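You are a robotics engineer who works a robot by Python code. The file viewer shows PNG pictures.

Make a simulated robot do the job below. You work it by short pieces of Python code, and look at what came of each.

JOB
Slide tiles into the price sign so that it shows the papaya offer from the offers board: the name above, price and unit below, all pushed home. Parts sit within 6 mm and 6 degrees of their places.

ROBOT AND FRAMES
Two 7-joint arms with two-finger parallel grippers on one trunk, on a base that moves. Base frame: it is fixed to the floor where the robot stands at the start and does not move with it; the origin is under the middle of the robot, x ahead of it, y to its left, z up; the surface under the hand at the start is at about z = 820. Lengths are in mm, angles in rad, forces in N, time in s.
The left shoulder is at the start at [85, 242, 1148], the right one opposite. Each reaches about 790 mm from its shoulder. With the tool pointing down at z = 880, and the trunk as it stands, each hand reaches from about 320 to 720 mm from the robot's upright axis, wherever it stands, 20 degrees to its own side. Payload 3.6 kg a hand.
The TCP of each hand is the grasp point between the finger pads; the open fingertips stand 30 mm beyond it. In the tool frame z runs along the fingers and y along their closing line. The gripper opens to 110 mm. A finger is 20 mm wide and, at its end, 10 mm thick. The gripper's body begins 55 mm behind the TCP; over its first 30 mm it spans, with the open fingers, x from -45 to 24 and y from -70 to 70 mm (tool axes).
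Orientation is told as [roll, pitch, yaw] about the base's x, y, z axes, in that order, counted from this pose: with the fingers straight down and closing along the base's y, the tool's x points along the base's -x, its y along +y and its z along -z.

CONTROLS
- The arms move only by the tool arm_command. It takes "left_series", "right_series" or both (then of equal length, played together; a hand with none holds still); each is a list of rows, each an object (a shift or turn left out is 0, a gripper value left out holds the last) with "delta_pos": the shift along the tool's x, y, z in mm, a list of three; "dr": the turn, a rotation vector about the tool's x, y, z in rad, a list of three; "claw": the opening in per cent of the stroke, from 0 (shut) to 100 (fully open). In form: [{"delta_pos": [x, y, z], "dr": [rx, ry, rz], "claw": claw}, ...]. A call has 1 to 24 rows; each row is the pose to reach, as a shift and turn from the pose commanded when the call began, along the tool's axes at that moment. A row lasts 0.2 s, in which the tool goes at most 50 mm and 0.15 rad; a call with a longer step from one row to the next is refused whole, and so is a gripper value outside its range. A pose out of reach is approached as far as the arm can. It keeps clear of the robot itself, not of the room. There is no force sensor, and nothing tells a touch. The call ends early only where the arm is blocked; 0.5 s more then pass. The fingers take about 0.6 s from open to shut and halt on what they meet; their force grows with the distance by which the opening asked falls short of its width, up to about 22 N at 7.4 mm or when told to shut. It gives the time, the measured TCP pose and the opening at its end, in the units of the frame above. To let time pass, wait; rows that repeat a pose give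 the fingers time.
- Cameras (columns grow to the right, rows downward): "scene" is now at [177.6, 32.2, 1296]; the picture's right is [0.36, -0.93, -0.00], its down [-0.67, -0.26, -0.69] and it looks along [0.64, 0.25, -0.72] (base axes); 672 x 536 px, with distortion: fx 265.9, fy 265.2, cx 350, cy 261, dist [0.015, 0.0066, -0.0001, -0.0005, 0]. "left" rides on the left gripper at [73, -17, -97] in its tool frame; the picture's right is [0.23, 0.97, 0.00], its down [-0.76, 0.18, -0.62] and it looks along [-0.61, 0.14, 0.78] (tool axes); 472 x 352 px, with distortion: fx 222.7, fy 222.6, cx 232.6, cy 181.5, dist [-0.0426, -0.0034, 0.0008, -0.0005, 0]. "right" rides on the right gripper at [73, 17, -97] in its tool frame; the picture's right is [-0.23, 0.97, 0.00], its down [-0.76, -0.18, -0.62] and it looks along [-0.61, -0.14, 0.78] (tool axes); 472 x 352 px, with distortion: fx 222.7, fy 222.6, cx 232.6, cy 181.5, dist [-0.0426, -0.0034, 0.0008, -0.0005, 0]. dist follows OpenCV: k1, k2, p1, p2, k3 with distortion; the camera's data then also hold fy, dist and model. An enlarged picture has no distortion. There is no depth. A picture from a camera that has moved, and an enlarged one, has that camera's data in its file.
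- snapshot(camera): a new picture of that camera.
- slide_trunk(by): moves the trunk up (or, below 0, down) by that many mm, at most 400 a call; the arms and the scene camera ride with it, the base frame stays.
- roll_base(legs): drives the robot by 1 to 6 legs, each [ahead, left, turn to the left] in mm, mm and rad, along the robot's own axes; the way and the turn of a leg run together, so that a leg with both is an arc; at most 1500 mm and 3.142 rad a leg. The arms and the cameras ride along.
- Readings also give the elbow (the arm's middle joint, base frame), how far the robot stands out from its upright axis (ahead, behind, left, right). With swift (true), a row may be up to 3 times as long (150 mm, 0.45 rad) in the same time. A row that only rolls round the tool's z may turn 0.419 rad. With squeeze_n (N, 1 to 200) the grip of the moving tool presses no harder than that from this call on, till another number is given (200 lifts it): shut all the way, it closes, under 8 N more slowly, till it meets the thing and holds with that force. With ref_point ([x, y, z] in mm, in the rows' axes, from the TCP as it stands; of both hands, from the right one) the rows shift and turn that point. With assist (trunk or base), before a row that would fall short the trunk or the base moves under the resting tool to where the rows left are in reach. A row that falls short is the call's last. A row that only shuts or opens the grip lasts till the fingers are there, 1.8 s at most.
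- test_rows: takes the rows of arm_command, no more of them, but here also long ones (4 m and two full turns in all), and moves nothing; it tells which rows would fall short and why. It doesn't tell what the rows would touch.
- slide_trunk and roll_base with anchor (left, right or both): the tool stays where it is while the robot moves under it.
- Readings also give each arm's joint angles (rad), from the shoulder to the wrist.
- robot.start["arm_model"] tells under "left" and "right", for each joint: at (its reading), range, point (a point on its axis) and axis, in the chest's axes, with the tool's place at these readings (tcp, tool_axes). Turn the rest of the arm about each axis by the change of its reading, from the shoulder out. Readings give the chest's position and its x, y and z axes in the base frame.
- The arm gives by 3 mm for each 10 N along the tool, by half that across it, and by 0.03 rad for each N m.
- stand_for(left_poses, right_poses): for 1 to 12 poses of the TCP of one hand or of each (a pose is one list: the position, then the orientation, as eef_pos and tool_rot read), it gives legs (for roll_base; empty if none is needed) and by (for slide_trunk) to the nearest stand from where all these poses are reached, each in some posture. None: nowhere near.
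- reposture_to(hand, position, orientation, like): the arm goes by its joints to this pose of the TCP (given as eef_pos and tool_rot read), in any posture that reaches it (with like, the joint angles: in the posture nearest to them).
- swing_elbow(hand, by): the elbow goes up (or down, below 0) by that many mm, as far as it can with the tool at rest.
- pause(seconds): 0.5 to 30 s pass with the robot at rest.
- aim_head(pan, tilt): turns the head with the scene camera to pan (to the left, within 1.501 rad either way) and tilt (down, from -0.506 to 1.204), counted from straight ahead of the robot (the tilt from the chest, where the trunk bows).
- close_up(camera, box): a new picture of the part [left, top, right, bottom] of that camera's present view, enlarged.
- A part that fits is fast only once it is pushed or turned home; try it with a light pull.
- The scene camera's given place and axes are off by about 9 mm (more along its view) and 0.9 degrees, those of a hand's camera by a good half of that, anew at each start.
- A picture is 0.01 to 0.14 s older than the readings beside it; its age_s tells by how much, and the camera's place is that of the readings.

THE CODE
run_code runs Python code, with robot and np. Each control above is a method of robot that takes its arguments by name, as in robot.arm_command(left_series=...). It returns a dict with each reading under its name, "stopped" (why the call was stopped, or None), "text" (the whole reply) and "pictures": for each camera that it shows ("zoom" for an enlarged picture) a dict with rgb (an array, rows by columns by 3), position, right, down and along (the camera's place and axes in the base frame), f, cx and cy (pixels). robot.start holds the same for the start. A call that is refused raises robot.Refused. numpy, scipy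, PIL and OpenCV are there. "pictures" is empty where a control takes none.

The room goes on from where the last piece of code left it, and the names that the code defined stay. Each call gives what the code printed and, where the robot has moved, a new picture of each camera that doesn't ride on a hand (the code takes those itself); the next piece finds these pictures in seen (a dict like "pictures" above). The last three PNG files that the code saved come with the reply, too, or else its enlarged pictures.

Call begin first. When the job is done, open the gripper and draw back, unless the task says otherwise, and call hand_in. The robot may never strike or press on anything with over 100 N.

Request:
begin()

```text
The code runs in /workdir/runs/start0.
clock: 0.0
left_eef_pos: [476.3, 258.6, 1178.4]
left_tool_rot: [0.001, -0.003, 0.001]
left_finger_gap: 110.4
left_joint angles: [2.496, 0.799, -1.895, 1.656, 2.861, -2.187, 1.592]
left_elbow: [267.5, 446.0, 1303.4]
right_eef_pos: [391.1, -126.7, 1162.9]
right_tool_rot: [0.001, 0.002, 0.0]
right_finger_gap: 110.0
right_joint angles: [2.412, 0.618, -1.653, 1.946, -1.641, 2.035, -2.491]
right_elbow: [299.8, -398.6, 1312.4]
trunk travel left (down, up): [-265.0, 498.0]
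robot x, y, heading: [-1.1, 3.6, 0.008]
stands out: [529.0, 275.0, 520.0, 460.0]
chest position: [64.5, 0.6, 1150.7]
chest axes: [[0.9834, 0.0, -0.1813], [0.0, 1.0, -0.0001], [0.1813, 0.0001, 0.9834]]
head pan, tilt: [0.37, 0.808]
at 0 s; pictures: scene
```

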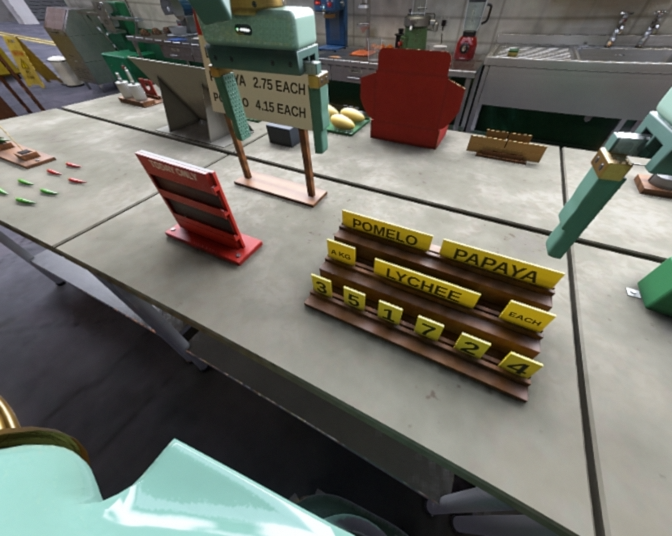

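```python
import json
from PIL import Image
print({k:(v if k not in('pictures',) else None) for k,v in robot.start.items()})
def save(p,name,scale=1):
    im=Image.fromarray(p['rgb'].astype('uint8'))
    if scale!=1: im=im.resize((int(im.width*scale),int(im.height*scale)),Image.LANCZOS)
    im.save(name)
r=robot.snapshot(camera='left'); pl=r['pictures']['left']; save(pl,'l.png',2)
print({k:v for k,v in pl.items() if k!='rgb'})
r=robot.snapshot(camera='right'); pr=r['pictures']['right']; save(pr,'r.png',2)
r=robot.close_up(camera='scene',box=[110,40,370,280]); save(r['pictures']['zoom'],'z.png')
print({k:v for k,v in r['pictures']['zoom'].items() if k!='rgb'}, r['pictures']['zoom']['rgb'].shape)
```

```text
{'stopped': None, 'text': 'clock: 0.0\nleft_eef_pos: [476.3, 258.6, 1178.4]\nleft_tool_rot: [0.001, -0.003, 0.001]\nleft_finger_gap: 110.4\nleft_joint angles: [2.496, 0.799, -1.895, 1.656, 2.861, -2.187, 1.592]\nleft_elbow: [267.5, 446.0, 1303.4]\nright_eef_pos: [391.1, -126.7, 1162.9]\nright_tool_rot: [0.001, 0.002, 0.0]\nright_finger_gap: 110.0\nright_joint angles: [2.412, 0.618, -1.653, 1.946, -1.641, 2.035, -2.491]\nright_elbow: [299.8, -398.6, 1312.4]\ntrunk travel left (down, up): [-265.0, 498.0]\nrobot x, y, heading: [-1.1, 3.6, 0.008]\nstands out: [529.0, 275.0, 520.0, 460.0]\nchest position: [64.5, 0.6, 1150.7]\nchest axes: [[0.9834, 0.0, -0.1813], [0.0, 1.0, -0.0001], [0.1813, 0.0001, 0.9834]]\nhead pan, tilt: [0.37, 0.808]', 'clock': 0.0, 'left_eef_pos': [476.3, 258.6, 1178.4], 'left_tool_rot': [0.001, -0.003, 0.001], 'left_finger_gap': 110.4, 'left_joint angles': [2.496, 0.799, -1.895, 1.656, 2.861, -2.187, 1.592], 'left_elbow': [267.5, 446.0, 1303.4], 'right_eef_pos': [391.1, -126.7, 1162.9], 'right_tool_rot': [0.001, 0.002, 0.0], 'right_finger_gap': 110.0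, 'right_joint angles': [2.412, 0.618, -1.653, 1.946, -1.641, 2.035, -2.491], 'right_elbow': [299.8, -398.6, 1312.4], 'trunk travel left (down, up)': [-265.0, 498.0], 'robot x, y, heading': [-1.1, 3.6, 0.008], 'stands out': [529.0, 275.0, 520.0, 460.0], 'chest position': [64.5, 0.6, 1150.7], 'chest axes': [[0.9834, 0.0, -0.1813], [0.0, 1.0, -0.0001], [0.1813, 0.0001, 0.9834]], 'head pan, tilt': [0.37, 0.808], 'pictures': None, 'arm_model': {'left': {'at': [2.49652, 0.80023, -1.89543, 1.65597, 2.8599, -2.1876, 1.59087], 'range': [[-1.15192, 2.96706], [-0.40143, 2.56563], [-2.56563, 2.56563], [0.03491, 2.51327], [-2.86234, 2.86234], [-2.86234, 2.86234], [-3.00197, 3.00197]], 'point': [[19.3, 173.6, 0.2], [19.3, 241.6, 0.2], [58.5, 308.8, 52.3], [169.3, 446.2, 184.2], [240.7, 399.2, 229.2], [363.2, 258.4, 288.5], [373.3, 258.4, 234.5]], 'axis': [[0.0, -1.0, -0.0001], [-0.7993, 0.0, 0.6009], [-0.4185, -0.7175, -0.5568], [0.62, 0.2223, -0.7524], [-0.6256, 0.7188, -0.3032], [-0.9426, 0.0161, 0.3335], [-0.1827, 0.0003, 0.9832]], 'slides': [False, False, False, False, False, False, False], 'tcp': [398.0, 258.4, 101.7], 'tool_axes': [[-0.9832, -0.0016, -0.1827], [-0.0015, 1.0, -0.0006], [0.1827, -0.0003, -0.9832]]}, 'right': {'at': [2.41222, 0.61715, -1.65283, 1.94517, -1.64148, 2.03558, -2.49041], 'range': [[-1.15192, 2.96706], [-0.40143, 2.56563], [-2.56563, 2.56563], [0.03491, 2.51327], [-2.86234, 2.86234], [-2.86234, 2.86234], [-3.00197, 3.00197]], 'point': [[19.3, -173.7, 0.2], [19.3, -241.8, 0.2], [70.2, -295.9, 57.1], [201.8, -398.6, 200.9], [241.2, -316.5, 233.2], [283.4, -126.9, 258.1], [293.4, -126.8, 204.0]], 'axis': [[0.0, -1.0, -0.0001], [0.7459, 0.0, -0.666], [0.5432, -0.5787, 0.6083], [-0.7119, 0.0668, 0.6992], [0.2157, 0.9681, 0.1272], [-0.4259, 0.6887, -0.5868],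 [0.1809, 0.0001, -0.9835]], 'slides': [False, False, False, False, False, False, False], 'tcp': [317.8, -126.8, 71.2], 'tool_axes': [[-0.9835, -0.0003, -0.1809], [-0.0003, 1.0, 0.0001], [0.1809, 0.0001, -0.9835]]}}}
{'position': array([ 403. ,  242.2, 1275.9]), 'right': array([-2.285e-01,  9.736e-01,  2.000e-04]), 'down': array([0.7605, 0.1784, 0.6242]), 'along': array([ 0.6077,  0.1428, -0.7813]), 'f': 222.7, 'cx': 232.6, 'cy': 181.5, 'fy': 222.6, 'dist': array([-0.0426, -0.0034,  0.0008, -0.0005,  0.    ]), 'model': 'radial', 'age_s': 0.029}
{'position': array([ 177.6,   32.2, 1296. ]), 'right': array([ 3.609e-01, -9.326e-01, -1.000e-04]), 'down': array([-0.6747, -0.261 , -0.6904]), 'along': array([ 0.6438,  0.2493, -0.7234]), 'f': 601.4, 'cx': 580.1, 'cy': 494.5, 'age_s': 0.042} (538, 672, 3)
at 0 s; pictures: l.png, r.png, z.png
```

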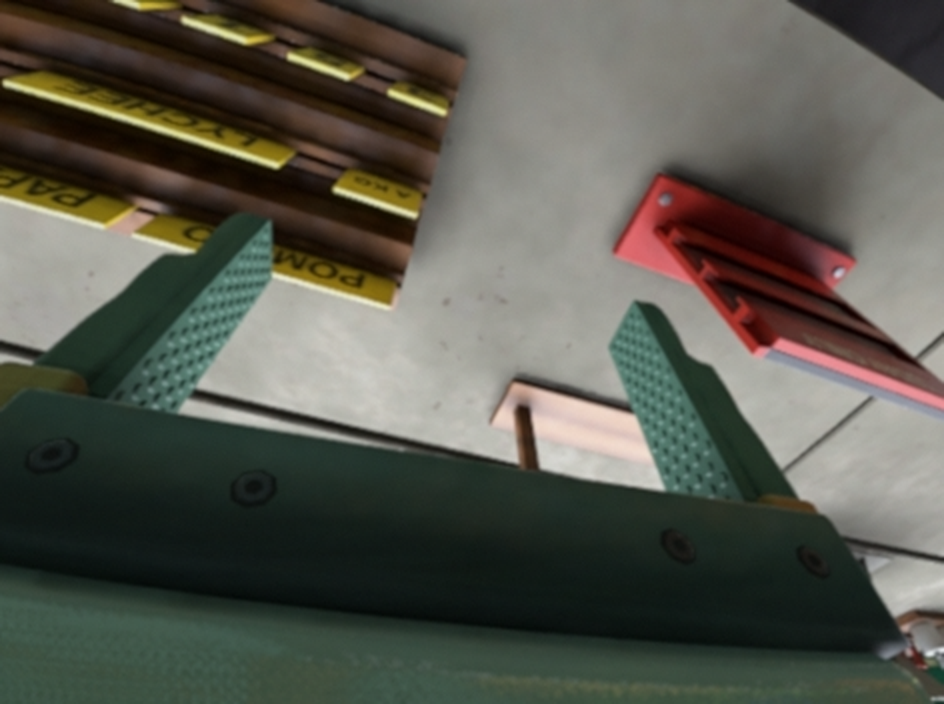

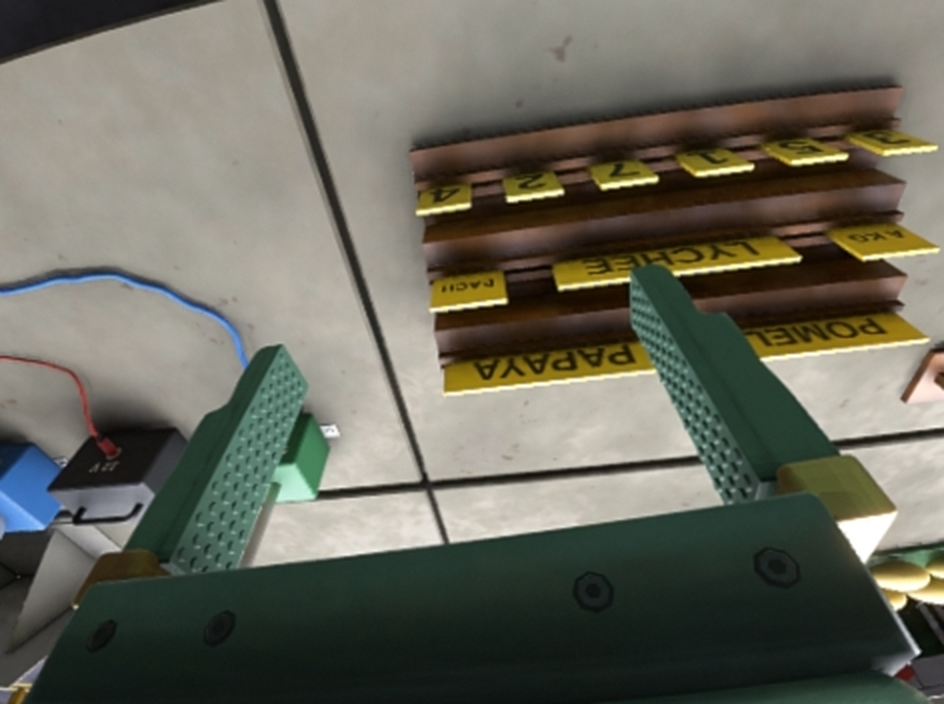

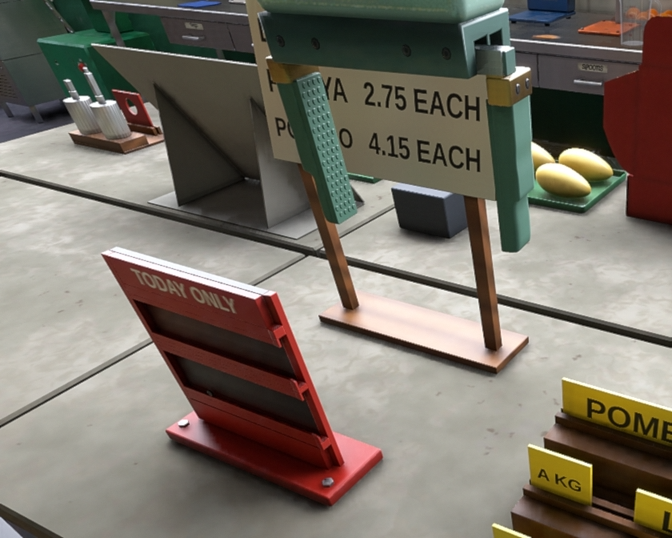

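```python
import cv2, time
from scipy.spatial.transform import Rotation as Rot, Slerp
R0=np.diag([-1.,1,-1])
def rpy2R(r): return Rot.from_euler('xyz',r).as_matrix()@R0
def R2rpy(R): return Rot.from_matrix(R@R0).as_euler('xyz')
S={'last':robot.start}
CMD={}
def upd(r):
    if 'left_eef_pos' in r: S['last']=r
    return r
def pose(h):
    r=S['last']; return np.array(r[h+'_eef_pos'],float), rpy2R(r[h+'_tool_rot'])
for h in('left','right'): CMD[h]=pose(h)
def resync(h): CMD[h]=pose(h)
def mkrows(p0,Ra,wps,step=40,astep=0.12):
    rows=[];pc,Rc=p0,Ra
    for (p,R) in wps:
        p=np.array(p,float)
        rv=Rot.from_matrix(Rc.T@R).as_rotvec()
        n=max(1,int(np.ceil(max(np.linalg.norm(p-pc)/step,np.linalg.norm(rv)/astep))))
        for i in range(1,n+1):
            t=i/n
            rows.append((pc+(p-pc)*t,Rc@Rot.from_rotvec(rv*t).as_matrix()))
        pc,Rc=p,R
    return rows
def torel(p0,Ra,rows,claw=None):
    out=[]
    for p,R in rows:
        d={'delta_pos':[float(x) for x in Ra.T@(p-p0)],'dr':[float(x) for x in Rot.from_matrix(Ra.T@R).as_rotvec()]}
        if claw is not None: d['claw']=float(claw)
        out.append(d)
    return out
def show(h):
    r=S['last']; print(h,r[h+'_eef_pos'],r[h+'_tool_rot'],'gap',r[h+'_finger_gap'],'t',r['clock'],'stopped',r['stopped'])
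def move(h,p=None,R=None,claw=None,step=40,astep=0.12,wps=None,quiet=False,**kw):
    if wps is None:
        wps=[(CMD[h][0] if p is None else p, CMD[h][1] if R is None else R)]
    rows=mkrows(*CMD[h],wps,step,astep)
    while rows:
        ch,rows=rows[:24],rows[24:]
        r=upd(robot.arm_command(**{h+'_series':torel(*CMD[h],ch,claw)},**kw))
        CMD[h]=ch[-1]
        if r['stopped']:
            print('STOPPED',r['text']); resync(h); break
    if not quiet: show(h)
    return r
def test(h,wps):
    p0,Ra=CMD[h]
    r=robot.test_rows(**{h+'_series':torel(p0,Ra,[(np.array(p,float),R) for p,R in wps])})
    print(r['text']); return r
def snap(c,name=None,scale=2):
    r=robot.snapshot(camera=c); p=r['pictures'][c]
    if name: save(p,name,scale)
    return p
def zoom(c,box,name=None):
    r=robot.close_up(camera=c,box=[int(b) for b in box]); p=r['pictures']['zoom']
    if name: save(p,name)
    return p
def Kof(p): return np.array([[p['f'],0,p['cx']],[0,p.get('fy',p['f']),p['cy']],[0,0,1.]])
def Rof(p):
    M=np.array([p['right'],p['down'],p['along']]).T
    u,s,vt=np.linalg.svd(M); return u@vt
def ray(p,uv):
    d=p.get('dist',None)
    x=cv2.undistortPoints(np.array([[uv]],float),Kof(p),np.array(d,float) if d is not None else None)[0,0]
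    v=Rof(p)@np.array([x[0],x[1],1]); return np.array(p['position'],float),v/np.linalg.norm(v)
def onz(p,uv,z):
    o,v=ray(p,uv); return o+v*(z-o[2])/v[2]
def onplane(p,uv,q,n):
    o,v=ray(p,uv); return o+v*np.dot(np.array(q)-o,n)/np.dot(v,n)
def proj(p,X):
    X=np.atleast_2d(np.array(X,float)); Xc=(X-np.array(p['position']))@Rof(p)
    d=p.get('dist',None)
    return cv2.projectPoints(Xc,np.zeros(3),np.zeros(3),Kof(p),np.array(d,float) if d is not None else None)[0][:,0]
def tri(obs):
    A=np.zeros((3,3));b=np.zeros(3)
    for p,uv in obs:
        o,v=ray(p,uv);M=np.eye(3)-np.outer(v,v);A+=M;b+=M@o
    X=np.linalg.solve(A,b)
    return X,[float(np.round(np.linalg.norm(np.cross(X-ray(p,uv)[0],ray(p,uv)[1])),2)) for p,uv in obs]
np.set_printoptions(precision=2,suppress=True)
z0=r['pictures']['zoom']
for uv in [(332,506),(383,457),(166,436),(502,373),(319,319)]: print(uv,onz(z0,uv,820))
sc0=snap('scene')
for uv in [(306,304),(526,402)]: print(uv,onz(sc0,uv,820))
move('left',[400,440,1200],rpy2R([0,0,0]))
zoom('scene',[180,20,340,140],'z1.png'); zoom('scene',[125,140,275,270],'z2.png'); zoom('scene',[295,195,575,410],'z3.png')
```

```text
(332, 506) [489.11 438.69 820.  ]
(383, 457) [574.74 431.84 820.  ]
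(166, 436) [511.98 697.27 820.  ]
(502, 373) [775.34 377.11 820.  ]
(319, 319) [801.48 698.31 820.  ]
(306, 304) [448.23 238.01 820.  ]
(526, 402) [ 408.01 -185.83  820.  ]
left [468.8, 279.1, 1181.5] [0.004, -0.009, 0.01] gap 110.4 t 1.1 stopped None
at 1 s; pictures: scene, z1.png, z2.png, z3.png
```

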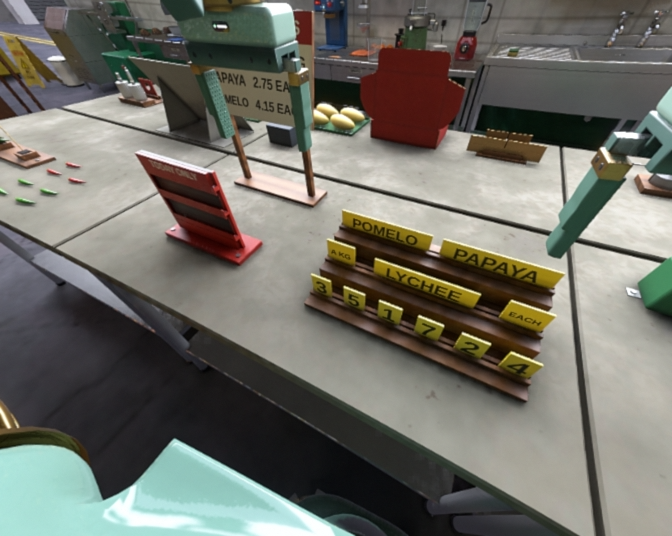

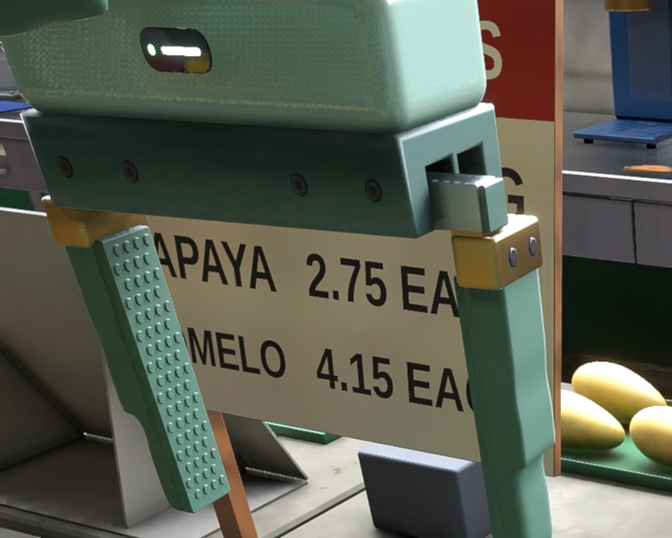

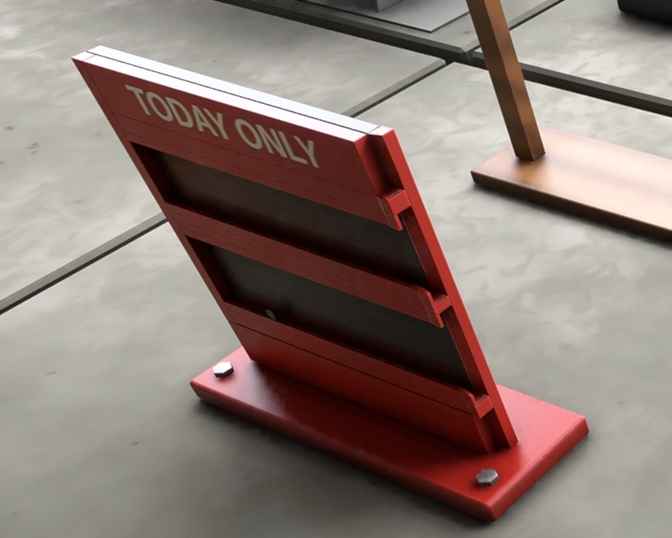

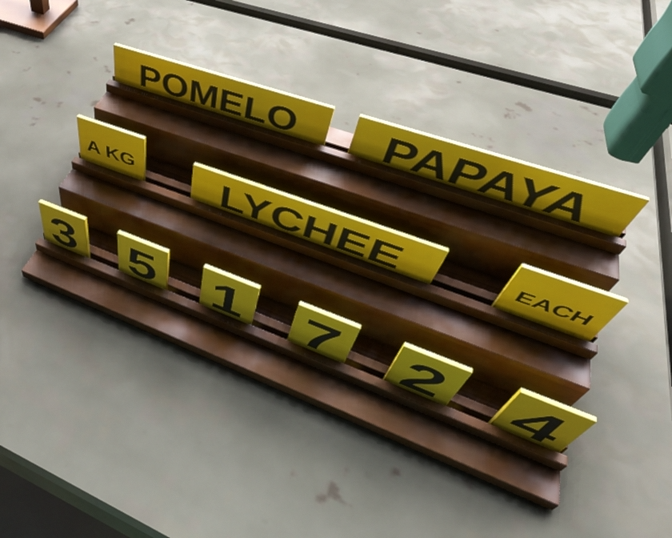

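```python
print(S['last']['text']); print(S['last'].keys())
```

```text
clock: 1.1
left_eef_pos: [468.8, 279.1, 1181.5]
left_tool_rot: [0.004, -0.009, 0.01]
left_finger_gap: 110.4
left_joint angles: [2.553, 0.846, -1.953, 1.681, 2.862, -2.185, 1.559]
left_elbow: [248.9, 460.2, 1304.2]
left hand out of reach, approached as far as the arm can: row 1 (row 1: joint 5 at its end (1 is at the shoulder); short by 18.0 mm and 0.017 rad)
right_eef_pos: [391.4, -126.8, 1162.7]
right_tool_rot: [0.001, 0.002, 0.0]
right_finger_gap: 110.0
right_joint angles: [2.412, 0.616, -1.653, 1.944, -1.642, 2.037, -2.492]
right_elbow: [300.8, -399.9, 1311.1]
left joints allow a turn about the tool's z of: [4.538, -1.571]
trunk travel left (down, up): [-265.0, 498.0]
robot x, y, heading: [-1.1, 3.6, 0.008]
stands out: [520.0, 275.0, 532.0, 460.0]
chest position: [64.6, 0.5, 1150.5]
chest axes: [[0.9834, 0.0, -0.1815], [0.0, 1.0, 0.0], [0.1815, 0.0, 0.9834]]
head pan, tilt: [0.37, 0.808]
dict_keys(['stopped', 'text', 'clock', 'left_eef_pos', 'left_tool_rot', 'left_finger_gap', 'left_joint angles', 'left_elbow', 'left hand out of reach, approached as far as the arm can', 'right_eef_pos', 'right_tool_rot', 'right_finger_gap', 'right_joint angles', 'right_elbow', "left joints allow a turn about the tool's z of", 'trunk travel left (down, up)', 'robot x, y, heading', 'stands out', 'chest position', 'chest axes', 'head pan, tilt', 'pictures'])
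at 1 s; pictures: none, as the robot has not moved
```

```python
from scipy.optimize import least_squares
AM=robot.start['arm_model']
def chest(r=None):
    r=r or S['last']; return np.array(r['chest position'],float), np.array(r['chest axes'],float).T
def fk(h,q,ch=None,full=False):
    m=AM[h]; Rr=np.eye(3); t=np.zeros(3); pts=[]
    for i in range(7):
        a=np.array(m['axis'][i]);a=a/np.linalg.norm(a);p=np.array(m['point'][i])
        pts.append(Rr@p+t)
        Ri=Rot.from_rotvec(a*(q[i]-m['at'][i])).as_matrix()
        t=Rr@(p-Ri@p)+t; Rr=Rr@Ri
    cp,cR=ch or chest()
    P=cp+cR@(Rr@np.array(m['tcp'])+t); R=cR@Rr@np.array(m['tool_axes']).T
    if full: return P,R,[cp+cR@x for x in pts]
    return P,R
for h in('left','right'):
    P,R,pts=fk(h,S['last'][h+'_joint angles'],full=True); print(P,R2rpy(R),pose(h)[0],pts[3],pts[5])
def ik(h,p,R,q0,ch=None,w=0.02,qref=None):
    rg=np.array(AM[h]['range']); lo,hi=rg[:,0]+0.03,rg[:,1]-0.03
    q0=np.clip(np.array(q0,float),lo+1e-3,hi-1e-3); qref=q0 if qref is None else qref
    def f(q):
        P,Rq=fk(h,q,ch); return np.r_[(P-p)/100,Rot.from_matrix(Rq@R.T).as_rotvec()*2,w*(q-qref)]
    s=least_squares(f,q0,bounds=(lo,hi),max_nfev=60)
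    P,Rq=fk(h,s.x,ch)
    return s.x,np.linalg.norm(P-p),np.linalg.norm(Rot.from_matrix(Rq@R.T).as_rotvec())
def short(r): return [ (k,v) for k,v in r.items() if 'reach' in k or 'short' in k or 'block' in k]
def move(h,p=None,R=None,claw=None,step=40,astep=0.12,wps=None,quiet=False,**kw):
    if wps is None:
        wps=[(CMD[h][0] if p is None else p, CMD[h][1] if R is None else R)]
    rows=mkrows(*CMD[h],wps,step,astep)
    while rows:
        ch,rows=rows[:24],rows[24:]
        r=upd(robot.arm_command(**{h+'_series':torel(*CMD[h],ch,claw)},**kw))
        CMD[h]=ch[-1]
        if r['stopped'] or short(r):
            print('STOPPED',r['text']); resync(h); raise RuntimeError('move short')
    if not quiet: show(h)
    return r
resync('left')
sc0=snap('scene')
for uv in [(45,256),(300,391),(455,488),(592,530),(577,290),(60,243),(190,185)]: print(uv,onz(sc0,uv,820))
```

```text
[ 467.49  278.5  1180.26] [ 0.   -0.01  0.01] [ 468.8  279.1 1181.5] [ 249.69  457.72 1302.57] [ 465.88  277.65 1370.27]
[ 390.14 -126.19 1162.84] [-0.  0.  0.] [ 391.4 -126.8 1162.7] [ 299.69 -397.79 1311.5 ] [ 390.37 -126.09 1352.88]
(45, 256) [348.02 897.44 820.  ]
(300, 391) [288.67 165.16 820.  ]
(455, 488) [256.68 -89.22 820.  ]
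(592, 530) [ 281.19 -247.02  820.  ]
(577, 290) [ 699.49 -304.52  820.  ]
(60, 243) [391.97 914.77 820.  ]
(190, 185) [737.62 826.3  820.  ]
at 1 s; pictures: none, as the robot has not moved
```

```python
V={}
V['s0_sign']=zoom('scene',[125,140,275,270])
V['s0_rack']=zoom('scene',[295,195,575,410])
V['r0']=snap('right')
q=np.array(S['last']['left_joint angles'])
for p,rp in [([400,520,1200],[0,0,0.5]),([380,560,1200],[0,0,0.9]),([400,520,1150],[0,-0.5,0.5])]:
    print(ik('left',np.array(p,float),rpy2R(rp),q))
    test('left',[(p,rpy2R(rp))])
```

```text
(array([ 2.94,  1.27, -2.28,  1.51,  2.83, -2.57,  1.7 ]), np.float64(17.344891991823626), np.float64(0.08393222027577851))
left hand would fall short: row 1 (row 1: joint 5 at its end (1 is at the shoulder); short by 228.0 mm and 0.436 rad; another posture of the arm reaches the last pose; with assist the robot looks for a place from which the rows are in reach)
(array([ 2.94,  1.33, -2.24,  1.42,  2.83, -2.7 ,  2.07]), np.float64(24.398789803132242), np.float64(0.09540010871964484))
left hand would fall short: row 1 (row 1: joint 5 at its end (1 is at the shoulder); short by 277.0 mm and 0.82 rad; another posture of the arm reaches the last pose; with assist the robot looks for a place from which the rows are in reach)
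(array([ 2.65,  1.63, -1.84,  2.  ,  2.26, -2.32,  1.63]), np.float64(0.015761363797305323), np.float64(0.00012489758939679134))
every row is in reach
at 1 s; pictures: scene, 012_zoom.png, 013_zoom.png
```

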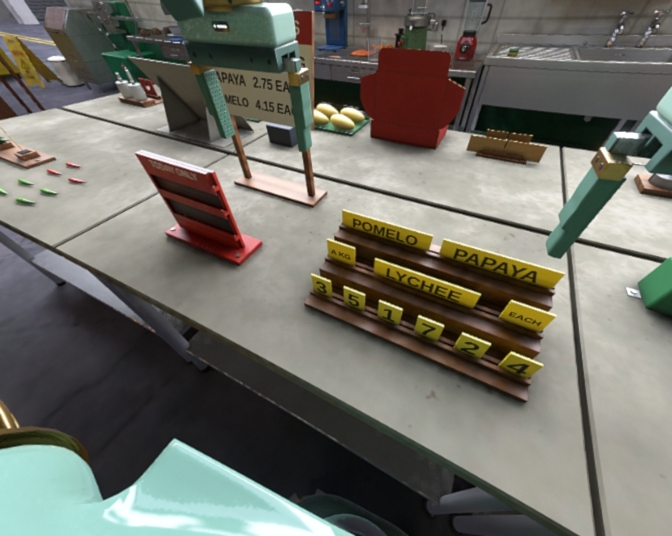

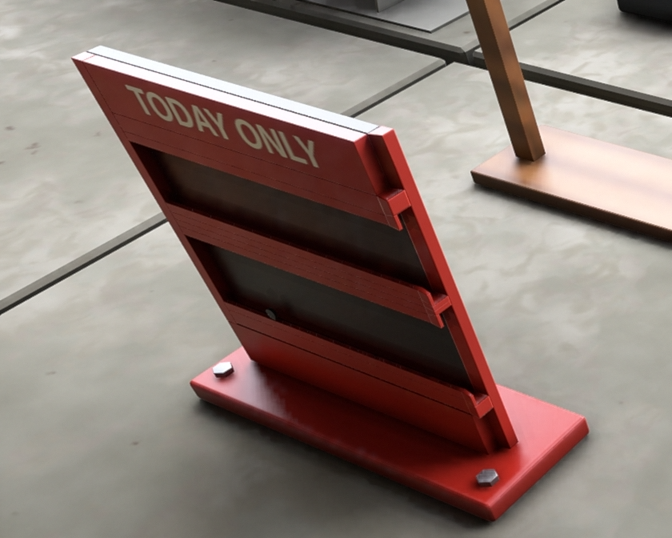

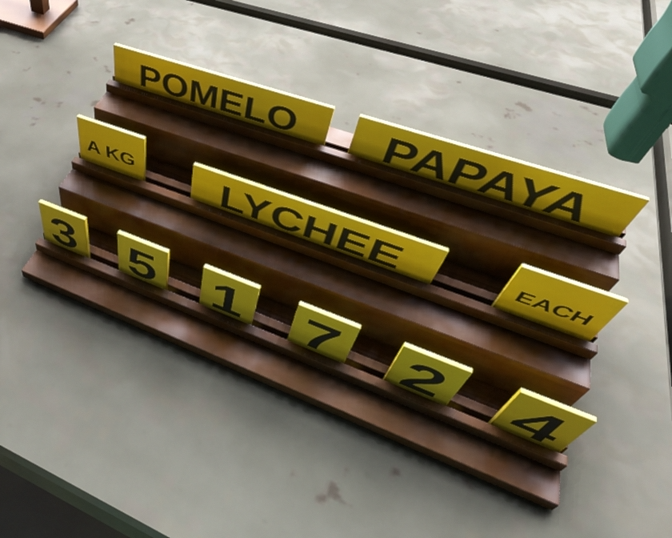

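```python
print(onplane(V['s0_sign'],(360,137),[520,455,0],[0.996,-0.09,0]))
move('left',[380,540,1210],rpy2R([0,-0.7,0.5]))
zoom('scene',[170,0,350,140],'z1.png')
snap('left','l.png')
print(S['last']['left_joint angles'])
```

```text
[ 520.17  456.92 1043.45]
left [381.8, 541.4, 1209.0] [-0.008, -0.696, 0.501] gap 110.4 t 3.3 stopped None
[2.752, 1.676, -1.74, 2.019, 2.208, -2.363, 1.562]
at 3 s; pictures: scene, z1.png, l.png
```

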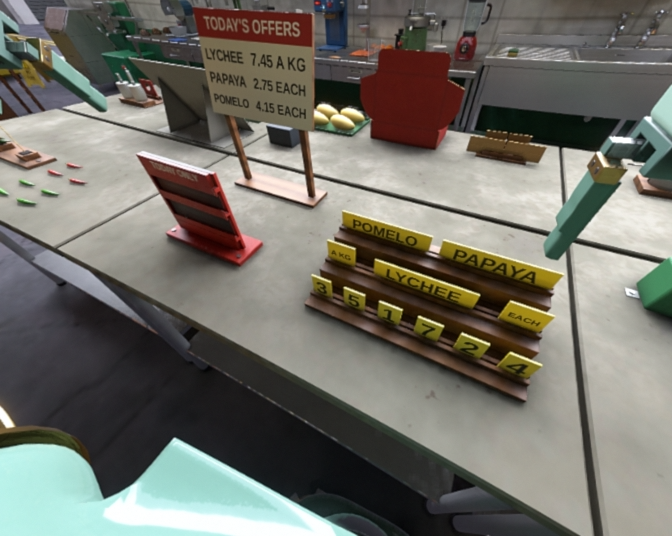

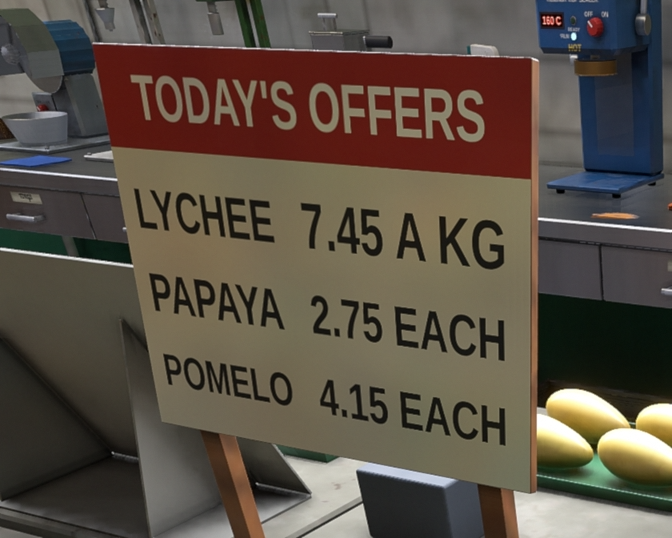

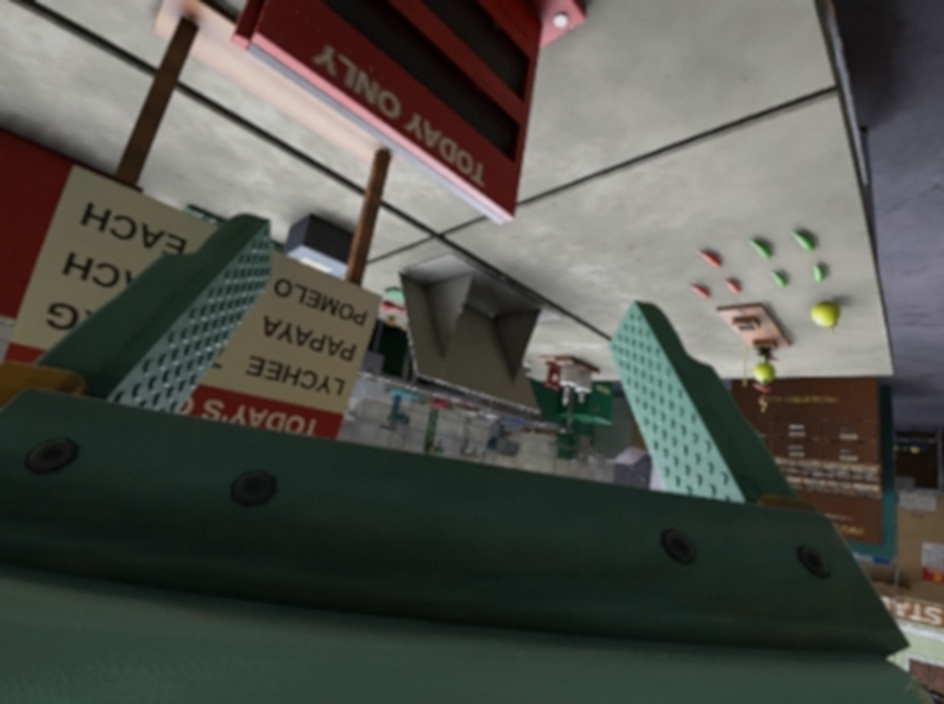

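```python
r=upd(robot.aim_head(pan=1.3,tilt=0.9))
```

```text
at 5 s; pictures: scene
```

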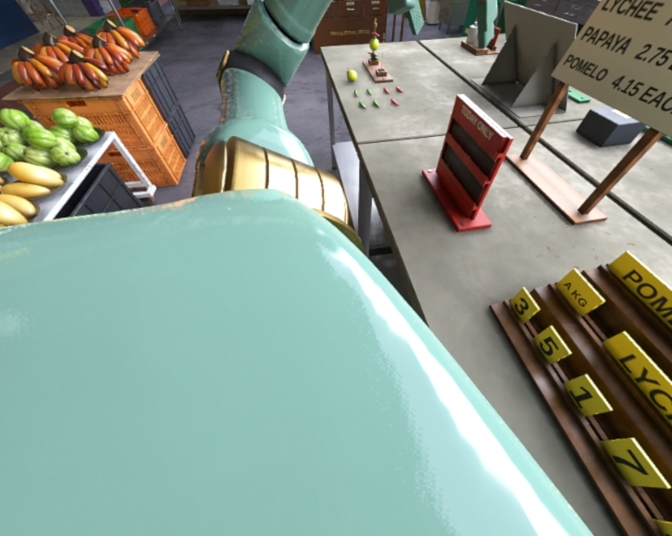

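```python
s=seen['scene']
for uv,z in [((153,197),0),((175,187),0),((195,140),0),((115,132),700),((115,132),800),((50,218),700),((50,218),800),((385,255),0),((365,250),0)]: print(uv,onz(s,uv,z))
print(S['last']['text'])
V['s0b_sign']=zoom('scene',[390,85,570,240],'z1.png')
```

```text
(153, 197) [-878.74 2062.25    0.  ]
(175, 187) [-736.68 2153.23    0.  ]
(195, 140) [-641.2  2889.77    0.  ]
(115, 132) [-572.22 1523.4   700.  ]
(115, 132) [-455.95 1279.39  800.  ]
(50, 218) [-623.49  952.78  700.  ]
(50, 218) [-498.54  805.28  800.  ]
(385, 255) [ 614.8  1054.83    0.  ]
(365, 250) [ 505.81 1128.5     0.  ]
clock: 4.9
left_eef_pos: [381.6, 541.3, 1209.1]
left_tool_rot: [-0.008, -0.696, 0.501]
left_finger_gap: 110.4
left_joint angles: [2.752, 1.674, -1.74, 2.019, 2.208, -2.363, 1.564]
left_elbow: [82.9, 555.1, 1144.2]
right_eef_pos: [391.2, -126.6, 1162.8]
right_tool_rot: [0.001, 0.002, 0.0]
right_finger_gap: 110.0
right_joint angles: [2.402, 0.618, -1.656, 1.948, -1.644, 2.028, -2.487]
right_elbow: [300.1, -397.4, 1315.8]
trunk travel left (down, up): [-268.0, 495.0]
robot x, y, heading: [-1.1, 3.6, 0.008]
stands out: [450.0, 275.0, 616.0, 460.0]
chest position: [65.4, -0.0, 1155.5]
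chest axes: [[0.984, 0.0, -0.1781], [0.0, 1.0, -0.0002], [0.1781, 0.0002, 0.984]]
head pan, tilt: [1.3, 0.901]
at 5 s; pictures: z1.png
```

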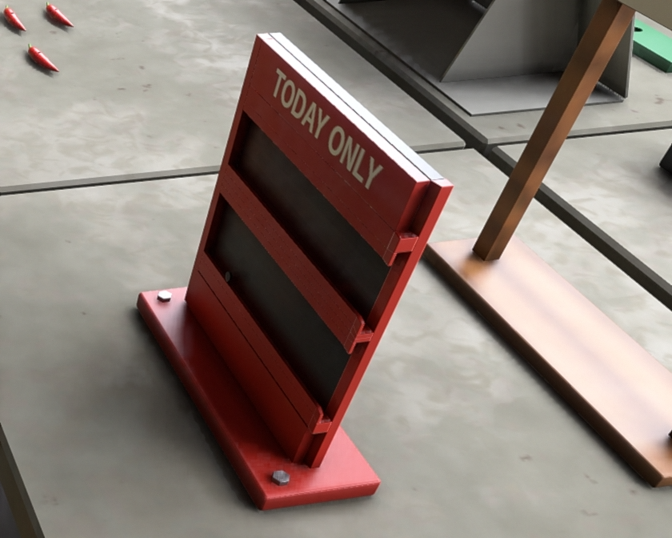

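```python
def roll(legs,**kw):
    r=upd(robot.roll_base(legs=legs,**kw)); resync('left'); resync('right'); print(r['robot x, y, heading'],r['stopped'],r['right_eef_pos'],r['left_eef_pos']); return r
def head(pan,tilt): return upd(robot.aim_head(pan=pan,tilt=tilt))
def lookat(X):
    r=S['last']; bx,by,bh=r['robot x, y, heading']; c=np.array(snap('scene')['position']); d=np.array(X,float)-c
    pan=np.arctan2(d[1],d[0])-bh; tilt=np.arctan2(-d[2],np.hypot(d[0],d[1]))
    return head(float(np.clip(pan,-1.5,1.5)),float(np.clip(tilt,-0.5,1.2)))
def zoomat(c,X,half,name=None):
    p=snap(c); u,v=proj(p,X)[0]; H,W=p['rgb'].shape[:2]; hh=half*H/W
    u=np.clip(u,half,W-half); v=np.clip(v,hh,H-hh)
    return zoom(c,[u-half,v-hh,u+half,v+hh],name)
roll([[0,520,0]])
lookat([530,540,940])
V['s1_sign']=zoomat('scene',[530,560,940],100,'z1.png')
V['s1_r']=zoomat('scene',[530,460,940],56,'z2.png')
snap('right','r.png')
```

```text
[0.9, 512.6, 0.005] None [391.1, 391.3, 1163.9] [377.8, 1058.2, 1208.2]
at 10 s; pictures: scene, z1.png, z2.png, r.png
```

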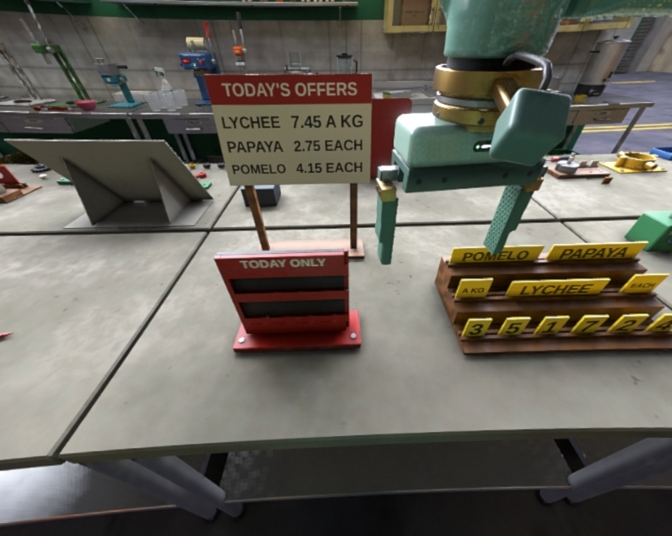

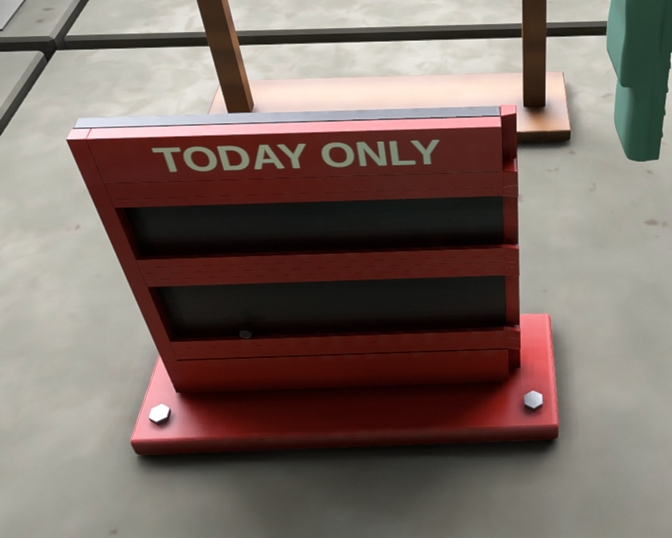

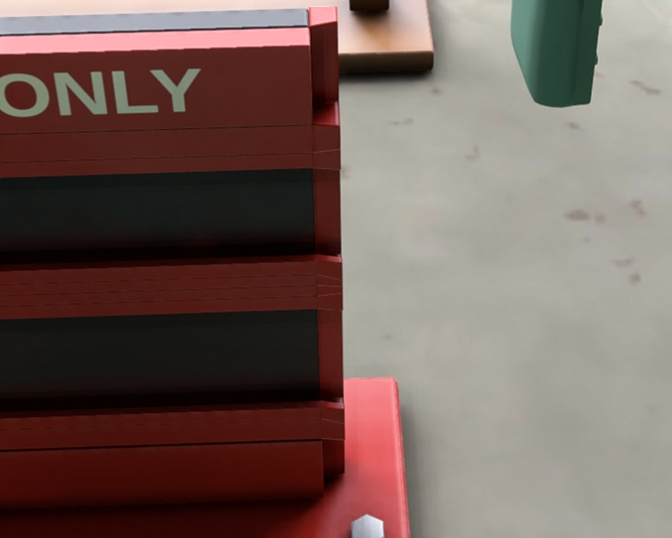

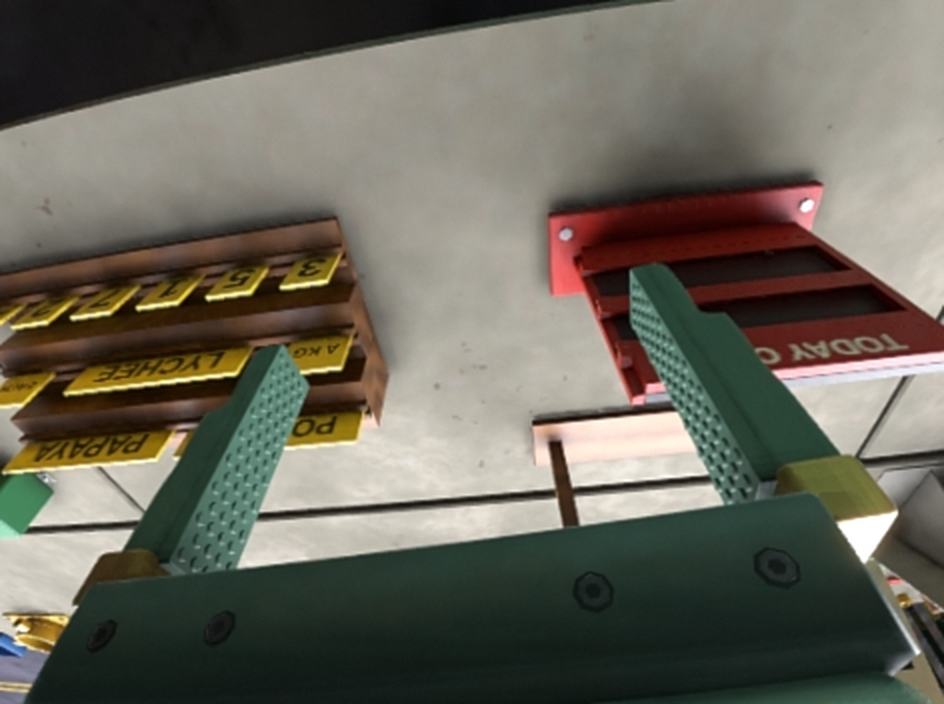

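```python
pts={'boltR':[(486,477),(533,399),(281,477)],'boltL':[(223,369),(160,412),(164,296)],'TLF':[(72,58),(67,139),(257,35)],'TRF':[(360,137),(501,126),(417,181)],'dot':[(270,314),(245,334),(227,276)]}
for k,u in pts.items(): print(k,tri(list(zip([V['s0_sign'],V['s1_sign'],V['s0b_sign']],u))))
lookat([530,100,900])
V['s1_rack']=zoomat('scene',[530,60,890],140,'z1.png')
```

```text
boltR (array([501.52, 453.76, 843.64]), [6.5, 1.78, 7.11])
boltL (array([524.06, 678.46, 840.45]), [6.35, 1.57, 6.96])
TLF (array([ 540.46,  674.21, 1039.45]), [5.36, 0.86, 5.96])
TRF (array([ 521.21,  468.48, 1042.07]), [7.03, 1.72, 7.52])
dot (array([534.12, 619.01, 892.93]), [6.24, 1.82, 6.92])
at 12 s; pictures: scene, z1.png
```

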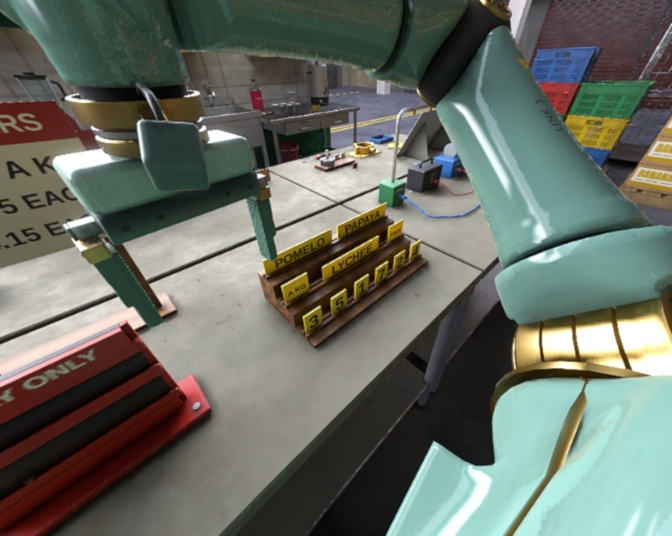

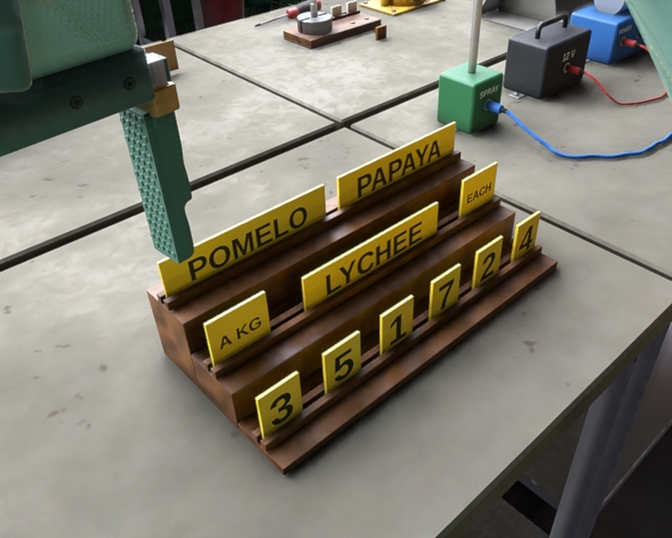

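```python
pts={'3TL':[(38,200),(256,397)],'3TR':[(86,216),(300,372)],'5TL':[(117,232),(323,350)],'5TR':[(168,249),(360,331)],'7TL':[(299,303),(431,279)],'7TR':[(360,326),(461,264)],'2TL':[(403,344),(475,249)],'2TR':[(472,370),(503,235)],
'EACH_TL':[(522,265),(463,179)],'EACH_TR':[(628,300),(497,162)],'PAP_TL':[(359,116),(338,178)],'PAP_TR':[(648,199),(456,122)],'POM_TL':[(114,44),(159,262)],'POM_TR':[(334,107),(324,184)],'LY_TL':[(194,164),(303,277)],'LY_TR':[(448,249),(438,202)],'rackFL':[(23,272),(283,473)]}
for k,u in pts.items(): print(k,tri(list(zip([V['s0_rack'],V['s1_rack']],u))))
PSI=-0.095
def Rw(th,psi=None,sgn=-1):
    psi=PSI if psi is None else psi
    return Rot.from_euler('z',psi).as_matrix()@Rot.from_euler('x',th).as_matrix()@Rot.from_euler('z',np.pi/2*(-sgn)).as_matrix()@R0
print(Rw(0.55),R2rpy(Rw(0.55)))
cp,cR=chest(); print(cp)
q=np.array(S['last']['right_joint angles'])
rng=np.random.default_rng(0)
tg=[[455,-100,895],[505,-170,935],[560,-180,965],[520,440,930],[500,250,1000],[520,440,1000]]
for by in (150,250,350):
  for dz in (0,-100):
    ch=(np.array([cp[0]+30,by,cp[2]+dz]),cR); qq=q.copy(); out=[]
    for t in tg:
        qq,e,a=ik('right',np.array(t,float),Rw(0.55),qq,ch,w=0.003); out.append((round(e,1),round(a,2)))
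    print(by,dz,[float(o[0]) for o in out],qq)
```

```text
3TL (array([467.92, 230.01, 892.45]), [5.71, 5.71])
3TR (array([462.25, 185.38, 893.9 ]), [8.39, 8.39])
5TL (array([459.06, 156.03, 896.53]), [4.56, 4.56])
5TR (array([454.23, 113.56, 896.12]), [7.8, 7.8])
7TL (array([444.33,  11.8 , 899.05]), [5.07, 5.07])
7TR (array([437.82, -30.29, 899.69]), [7.59, 7.59])
2TL (array([437.12, -59.06, 900.87]), [4.71, 4.71])
2TR (array([ 429.74, -101.21,  902.8 ]), [7.26, 7.26])
EACH_TL (array([ 496.47, -117.11,  941.28]), [5.56, 5.56])
EACH_TR (array([ 489.28, -177.58,  942.01]), [6.84, 6.84])
PAP_TL (array([577.85,   4.94, 965.58]), [5.35, 5.35])
PAP_TR (array([ 553.52, -181.66,  972.35]), [6.07, 6.07])
POM_TL (array([603.36, 216.12, 960.86]), [4.87, 4.87])
POM_TR (array([580.31,  24.32, 966.16]), [5.64, 5.64])
LY_TL (array([523.38, 115.81, 924.39]), [5.36, 5.36])
LY_TR (array([500.74, -74.  , 930.3 ]), [6.93, 6.93])
rackFL (array([436.55, 237.83, 824.6 ]), [7.88, 7.88])
[[-0.08 -1.    0.05]
 [-0.85  0.09  0.52]
 [-0.52  0.   -0.85]] [ 0.   -0.55  1.48]
[  63.3  514.7 1154.6]
150 0 [48.4, 71.8, 69.5, 26.0, 13.4, 25.4] [ 2.07 -0.37 -2.    1.21 -1.58  0.62 -2.97]
150 -100 [65.7, 91.1, 86.1, 26.6, 21.7, 31.1] [ 2.21 -0.31 -1.84  1.25 -1.57  0.75 -2.97]
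250 0 [78.8, 91.5, 21.8, 6.3, 11.7, 1.9] [ 2.39 -0.37 -2.46  1.28 -2.83 -0.63 -0.8 ]
250 -100 [108.6, 123.8, 110.5, 19.4, 26.8, 24.5] [ 2.27 -0.04 -1.88  1.57 -1.57  0.73 -2.97]
350 0 [40.7, 19.9, 3.7, 1.9, 33.0, 0.0] [ 2.49 -0.15 -2.53  1.6  -2.77 -0.52 -1.06]
350 -100 [0.0, 0.0, 0.0, 80.2, 36.3, 72.1] [-1.11  2.54  1.46  2.1  -1.89  0.76 -2.97]
at 12 s; pictures: none, as the robot has not moved
```

```python
def _prep(h):
    m=AM[h]; A=np.array(m['axis'],float); A/=np.linalg.norm(A,axis=1)[:,None]
    T=np.array(m['tool_axes']).T; u,s,vt=np.linalg.svd(T)
    return A,np.array(m['point'],float),np.array(m['at']),np.array(m['tcp']),u@vt,np.array(m['range'])
PRE={h:_prep(h) for h in('left','right')}
def rod(a,t):
    K=np.array([[0,-a[2],a[1]],[a[2],0,-a[0]],[-a[1],a[0],0]]); return np.eye(3)+np.sin(t)*K+(1-np.cos(t))*K@K
def fkj(h,q,ch):
    A,Pt,at,tcp,T,rg=PRE[h]; Rr=ch[1].copy(); t=ch[0].copy(); ax=np.zeros((7,3)); ps=np.zeros((7,3))
    for i in range(7):
        ax[i]=Rr@A[i]; ps[i]=Rr@Pt[i]+t
        Ri=rod(A[i],q[i]-at[i]); t=Rr@(Pt[i]-Ri@Pt[i])+t; Rr=Rr@Ri
    P=Rr@tcp+t; J=np.vstack([np.cross(ax,P-ps).T/300,ax.T])
    return P,Rr@T,J,ps
def ik2(h,p,R,q,ch,it=60,cen=0.1):
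    rg=PRE[h][5]; q=np.array(q,float); mid=rg.mean(1); half=(rg[:,1]-rg[:,0])/2
    for k in range(it):
        P,Rq,J,ps=fkj(h,q,ch); e=np.r_[(p-P)/300,cv2.Rodrigues(R@Rq.T)[0][:,0]]
        Ji=J.T@np.linalg.inv(J@J.T+1e-3*np.eye(6)); dq=Ji@e
        if k<it-8:
            x=(q-mid)/half; dq+=(np.eye(7)-np.linalg.pinv(J)@J)@(-cen*np.sign(x)*np.abs(x)**5*5)
        dq*=min(1,0.4/(np.abs(dq).max()+1e-9)); q=np.clip(q+dq,rg[:,0],rg[:,1])
    P,Rq,J,ps=fkj(h,q,ch)
    return q,np.linalg.norm(P-p)+300*np.linalg.norm(cv2.Rodrigues(R@Rq.T)[0]),np.minimum(q-rg[:,0],rg[:,1]-q).min(),ps
tg=np.array([[520,440,930],[520,440,1000],[500,250,1000],[445,110,895],[435,-100,895],[490,-180,935],[555,-180,965]],float)
t0=time.time()
def families(h,tg,R,ch,n=20):
    rg=PRE[h][5]; res=[]
    for i in range(n):
        q,e,m,ps=ik2(h,tg[0],R,rng.uniform(rg[:,0],rg[:,1]),ch)
        if e>2 or any(np.abs(q-r_).max()<0.4 for r_ in res): continue
        res.append(q); out=[]; qq=q; el=ps[3]
        for a,b in zip(tg[:-1],tg[1:]):
            for s_ in (0.5,1): qq,e,m2,ps=ik2(h,a+(b-a)*s_,R,qq,ch,it=20)
            out.append((int(e),round(float(m2),2)))
        print('  ',q,round(m,2),'elbow',el.round(),out,'last',qq,ps[3].round())
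for by in (150,300):
  for dz in (0,):
    ch=(np.array([cp[0]+20,by,cp[2]+dz]),cR); print(by,dz); families('right',tg,Rw(0.55),ch,30)
print(time.time()-t0)
```

```text
150 0
300 0
   [ 1.5   0.06 -1.43  1.39 -2.11  1.3   2.59] 0.41 elbow [ 408.   71. 1078.] [(0, 0.4), (0, 0.54), (0, 0.41), (0, 0.73), (0, 1.08), (0, 0.95)] last [ 1.64  1.13 -1.48  0.99 -1.67  1.91  0.9 ] [ 264. -210. 1137.]
   [ 2.01 -0.05 -2.13  1.39 -1.11  0.64  2.62] 0.35 elbow [ 407.  102. 1217.] [(0, 0.33), (0, 0.5), (0, 0.41), (0, 0.73), (0, 1.09), (0, 0.95)] last [ 1.64  1.13 -1.48  0.99 -1.67  1.91  0.9 ] [ 264. -210. 1137.]
   [ 1.41  0.04 -1.3   1.39  1.7  -1.42  0.19] 0.44 elbow [ 401.   76. 1054.] [(0, 0.44), (0, 0.62), (0, 0.41), (0, 0.46), (0, 0.35), (0, 0.36)] last [ 1.28  1.05 -0.79  0.99  2.5  -2.19 -0.78] [ 269. -201. 1091.]
4.027479887008667
at 12 s; pictures: none, as the robot has not moved
```

```python
VS=[]  # scene views for calibration
def keep(c,lst):
    p=snap(c); p['bp']=S['last']['robot x, y, heading']; lst.append(p); return p
for pt in [(0.35,0.75),(-0.3,0.9),(0.0,1.05)]:
    head(*pt); keep('scene',VS)
roll([[10,-190,0]])
ch=chest(); p=np.array([450,200,1130.]); q,e,m,ps=ik2('right',p,Rw(0.55),[1.6,0.6,-1.45,1.4,-1.9,1.6,1.9],ch); print(q,e,m,ps[3])
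r=upd(robot.reposture_to(hand='right',position=p.tolist(),orientation=R2rpy(Rw(0.55)).tolist(),like=q.tolist())); resync('right'); print(r['text'])
head(0.0,0.85); snap('right','r.png')
```

```text
[12.2, 325.5, 0.008] None [403.4, 203.6, 1163.5] [387.4, 871.1, 1209.2]
[ 1.94  0.9  -1.33  2.01 -1.61  1.61  2.37] 2.604892696897332e-13 0.5082001077087992 [ 309.49 -139.45 1198.48]
clock: 23.9
left_eef_pos: [388.0, 872.1, 1208.8]
left_tool_rot: [-0.01, -0.697, 0.509]
left_finger_gap: 110.4
left_joint angles: [2.752, 1.674, -1.74, 2.023, 2.21, -2.365, 1.566]
left_elbow: [91.6, 883.9, 1146.1]
right_eef_pos: [450.3, 199.8, 1128.7]
right_tool_rot: [0.001, -0.547, 1.475]
right_finger_gap: 110.0
right_joint angles: [1.922, 0.901, -1.302, 2.005, -1.62, 1.627, 2.36]
right_elbow: [309.1, -140.2, 1191.6]
trunk travel left (down, up): [-268.0, 495.0]
robot x, y, heading: [12.1, 326.0, 0.008]
stands out: [509.0, 284.0, 616.0, 538.0]
chest position: [74.4, 329.1, 1154.1]
chest axes: [[0.984, 0.0083, -0.1781], [-0.0085, 1.0, -0.0001], [0.1781, 0.0016, 0.984]]
head pan, tilt: [-0.002, 1.049]
at 25 s; pictures: scene, r.png
```

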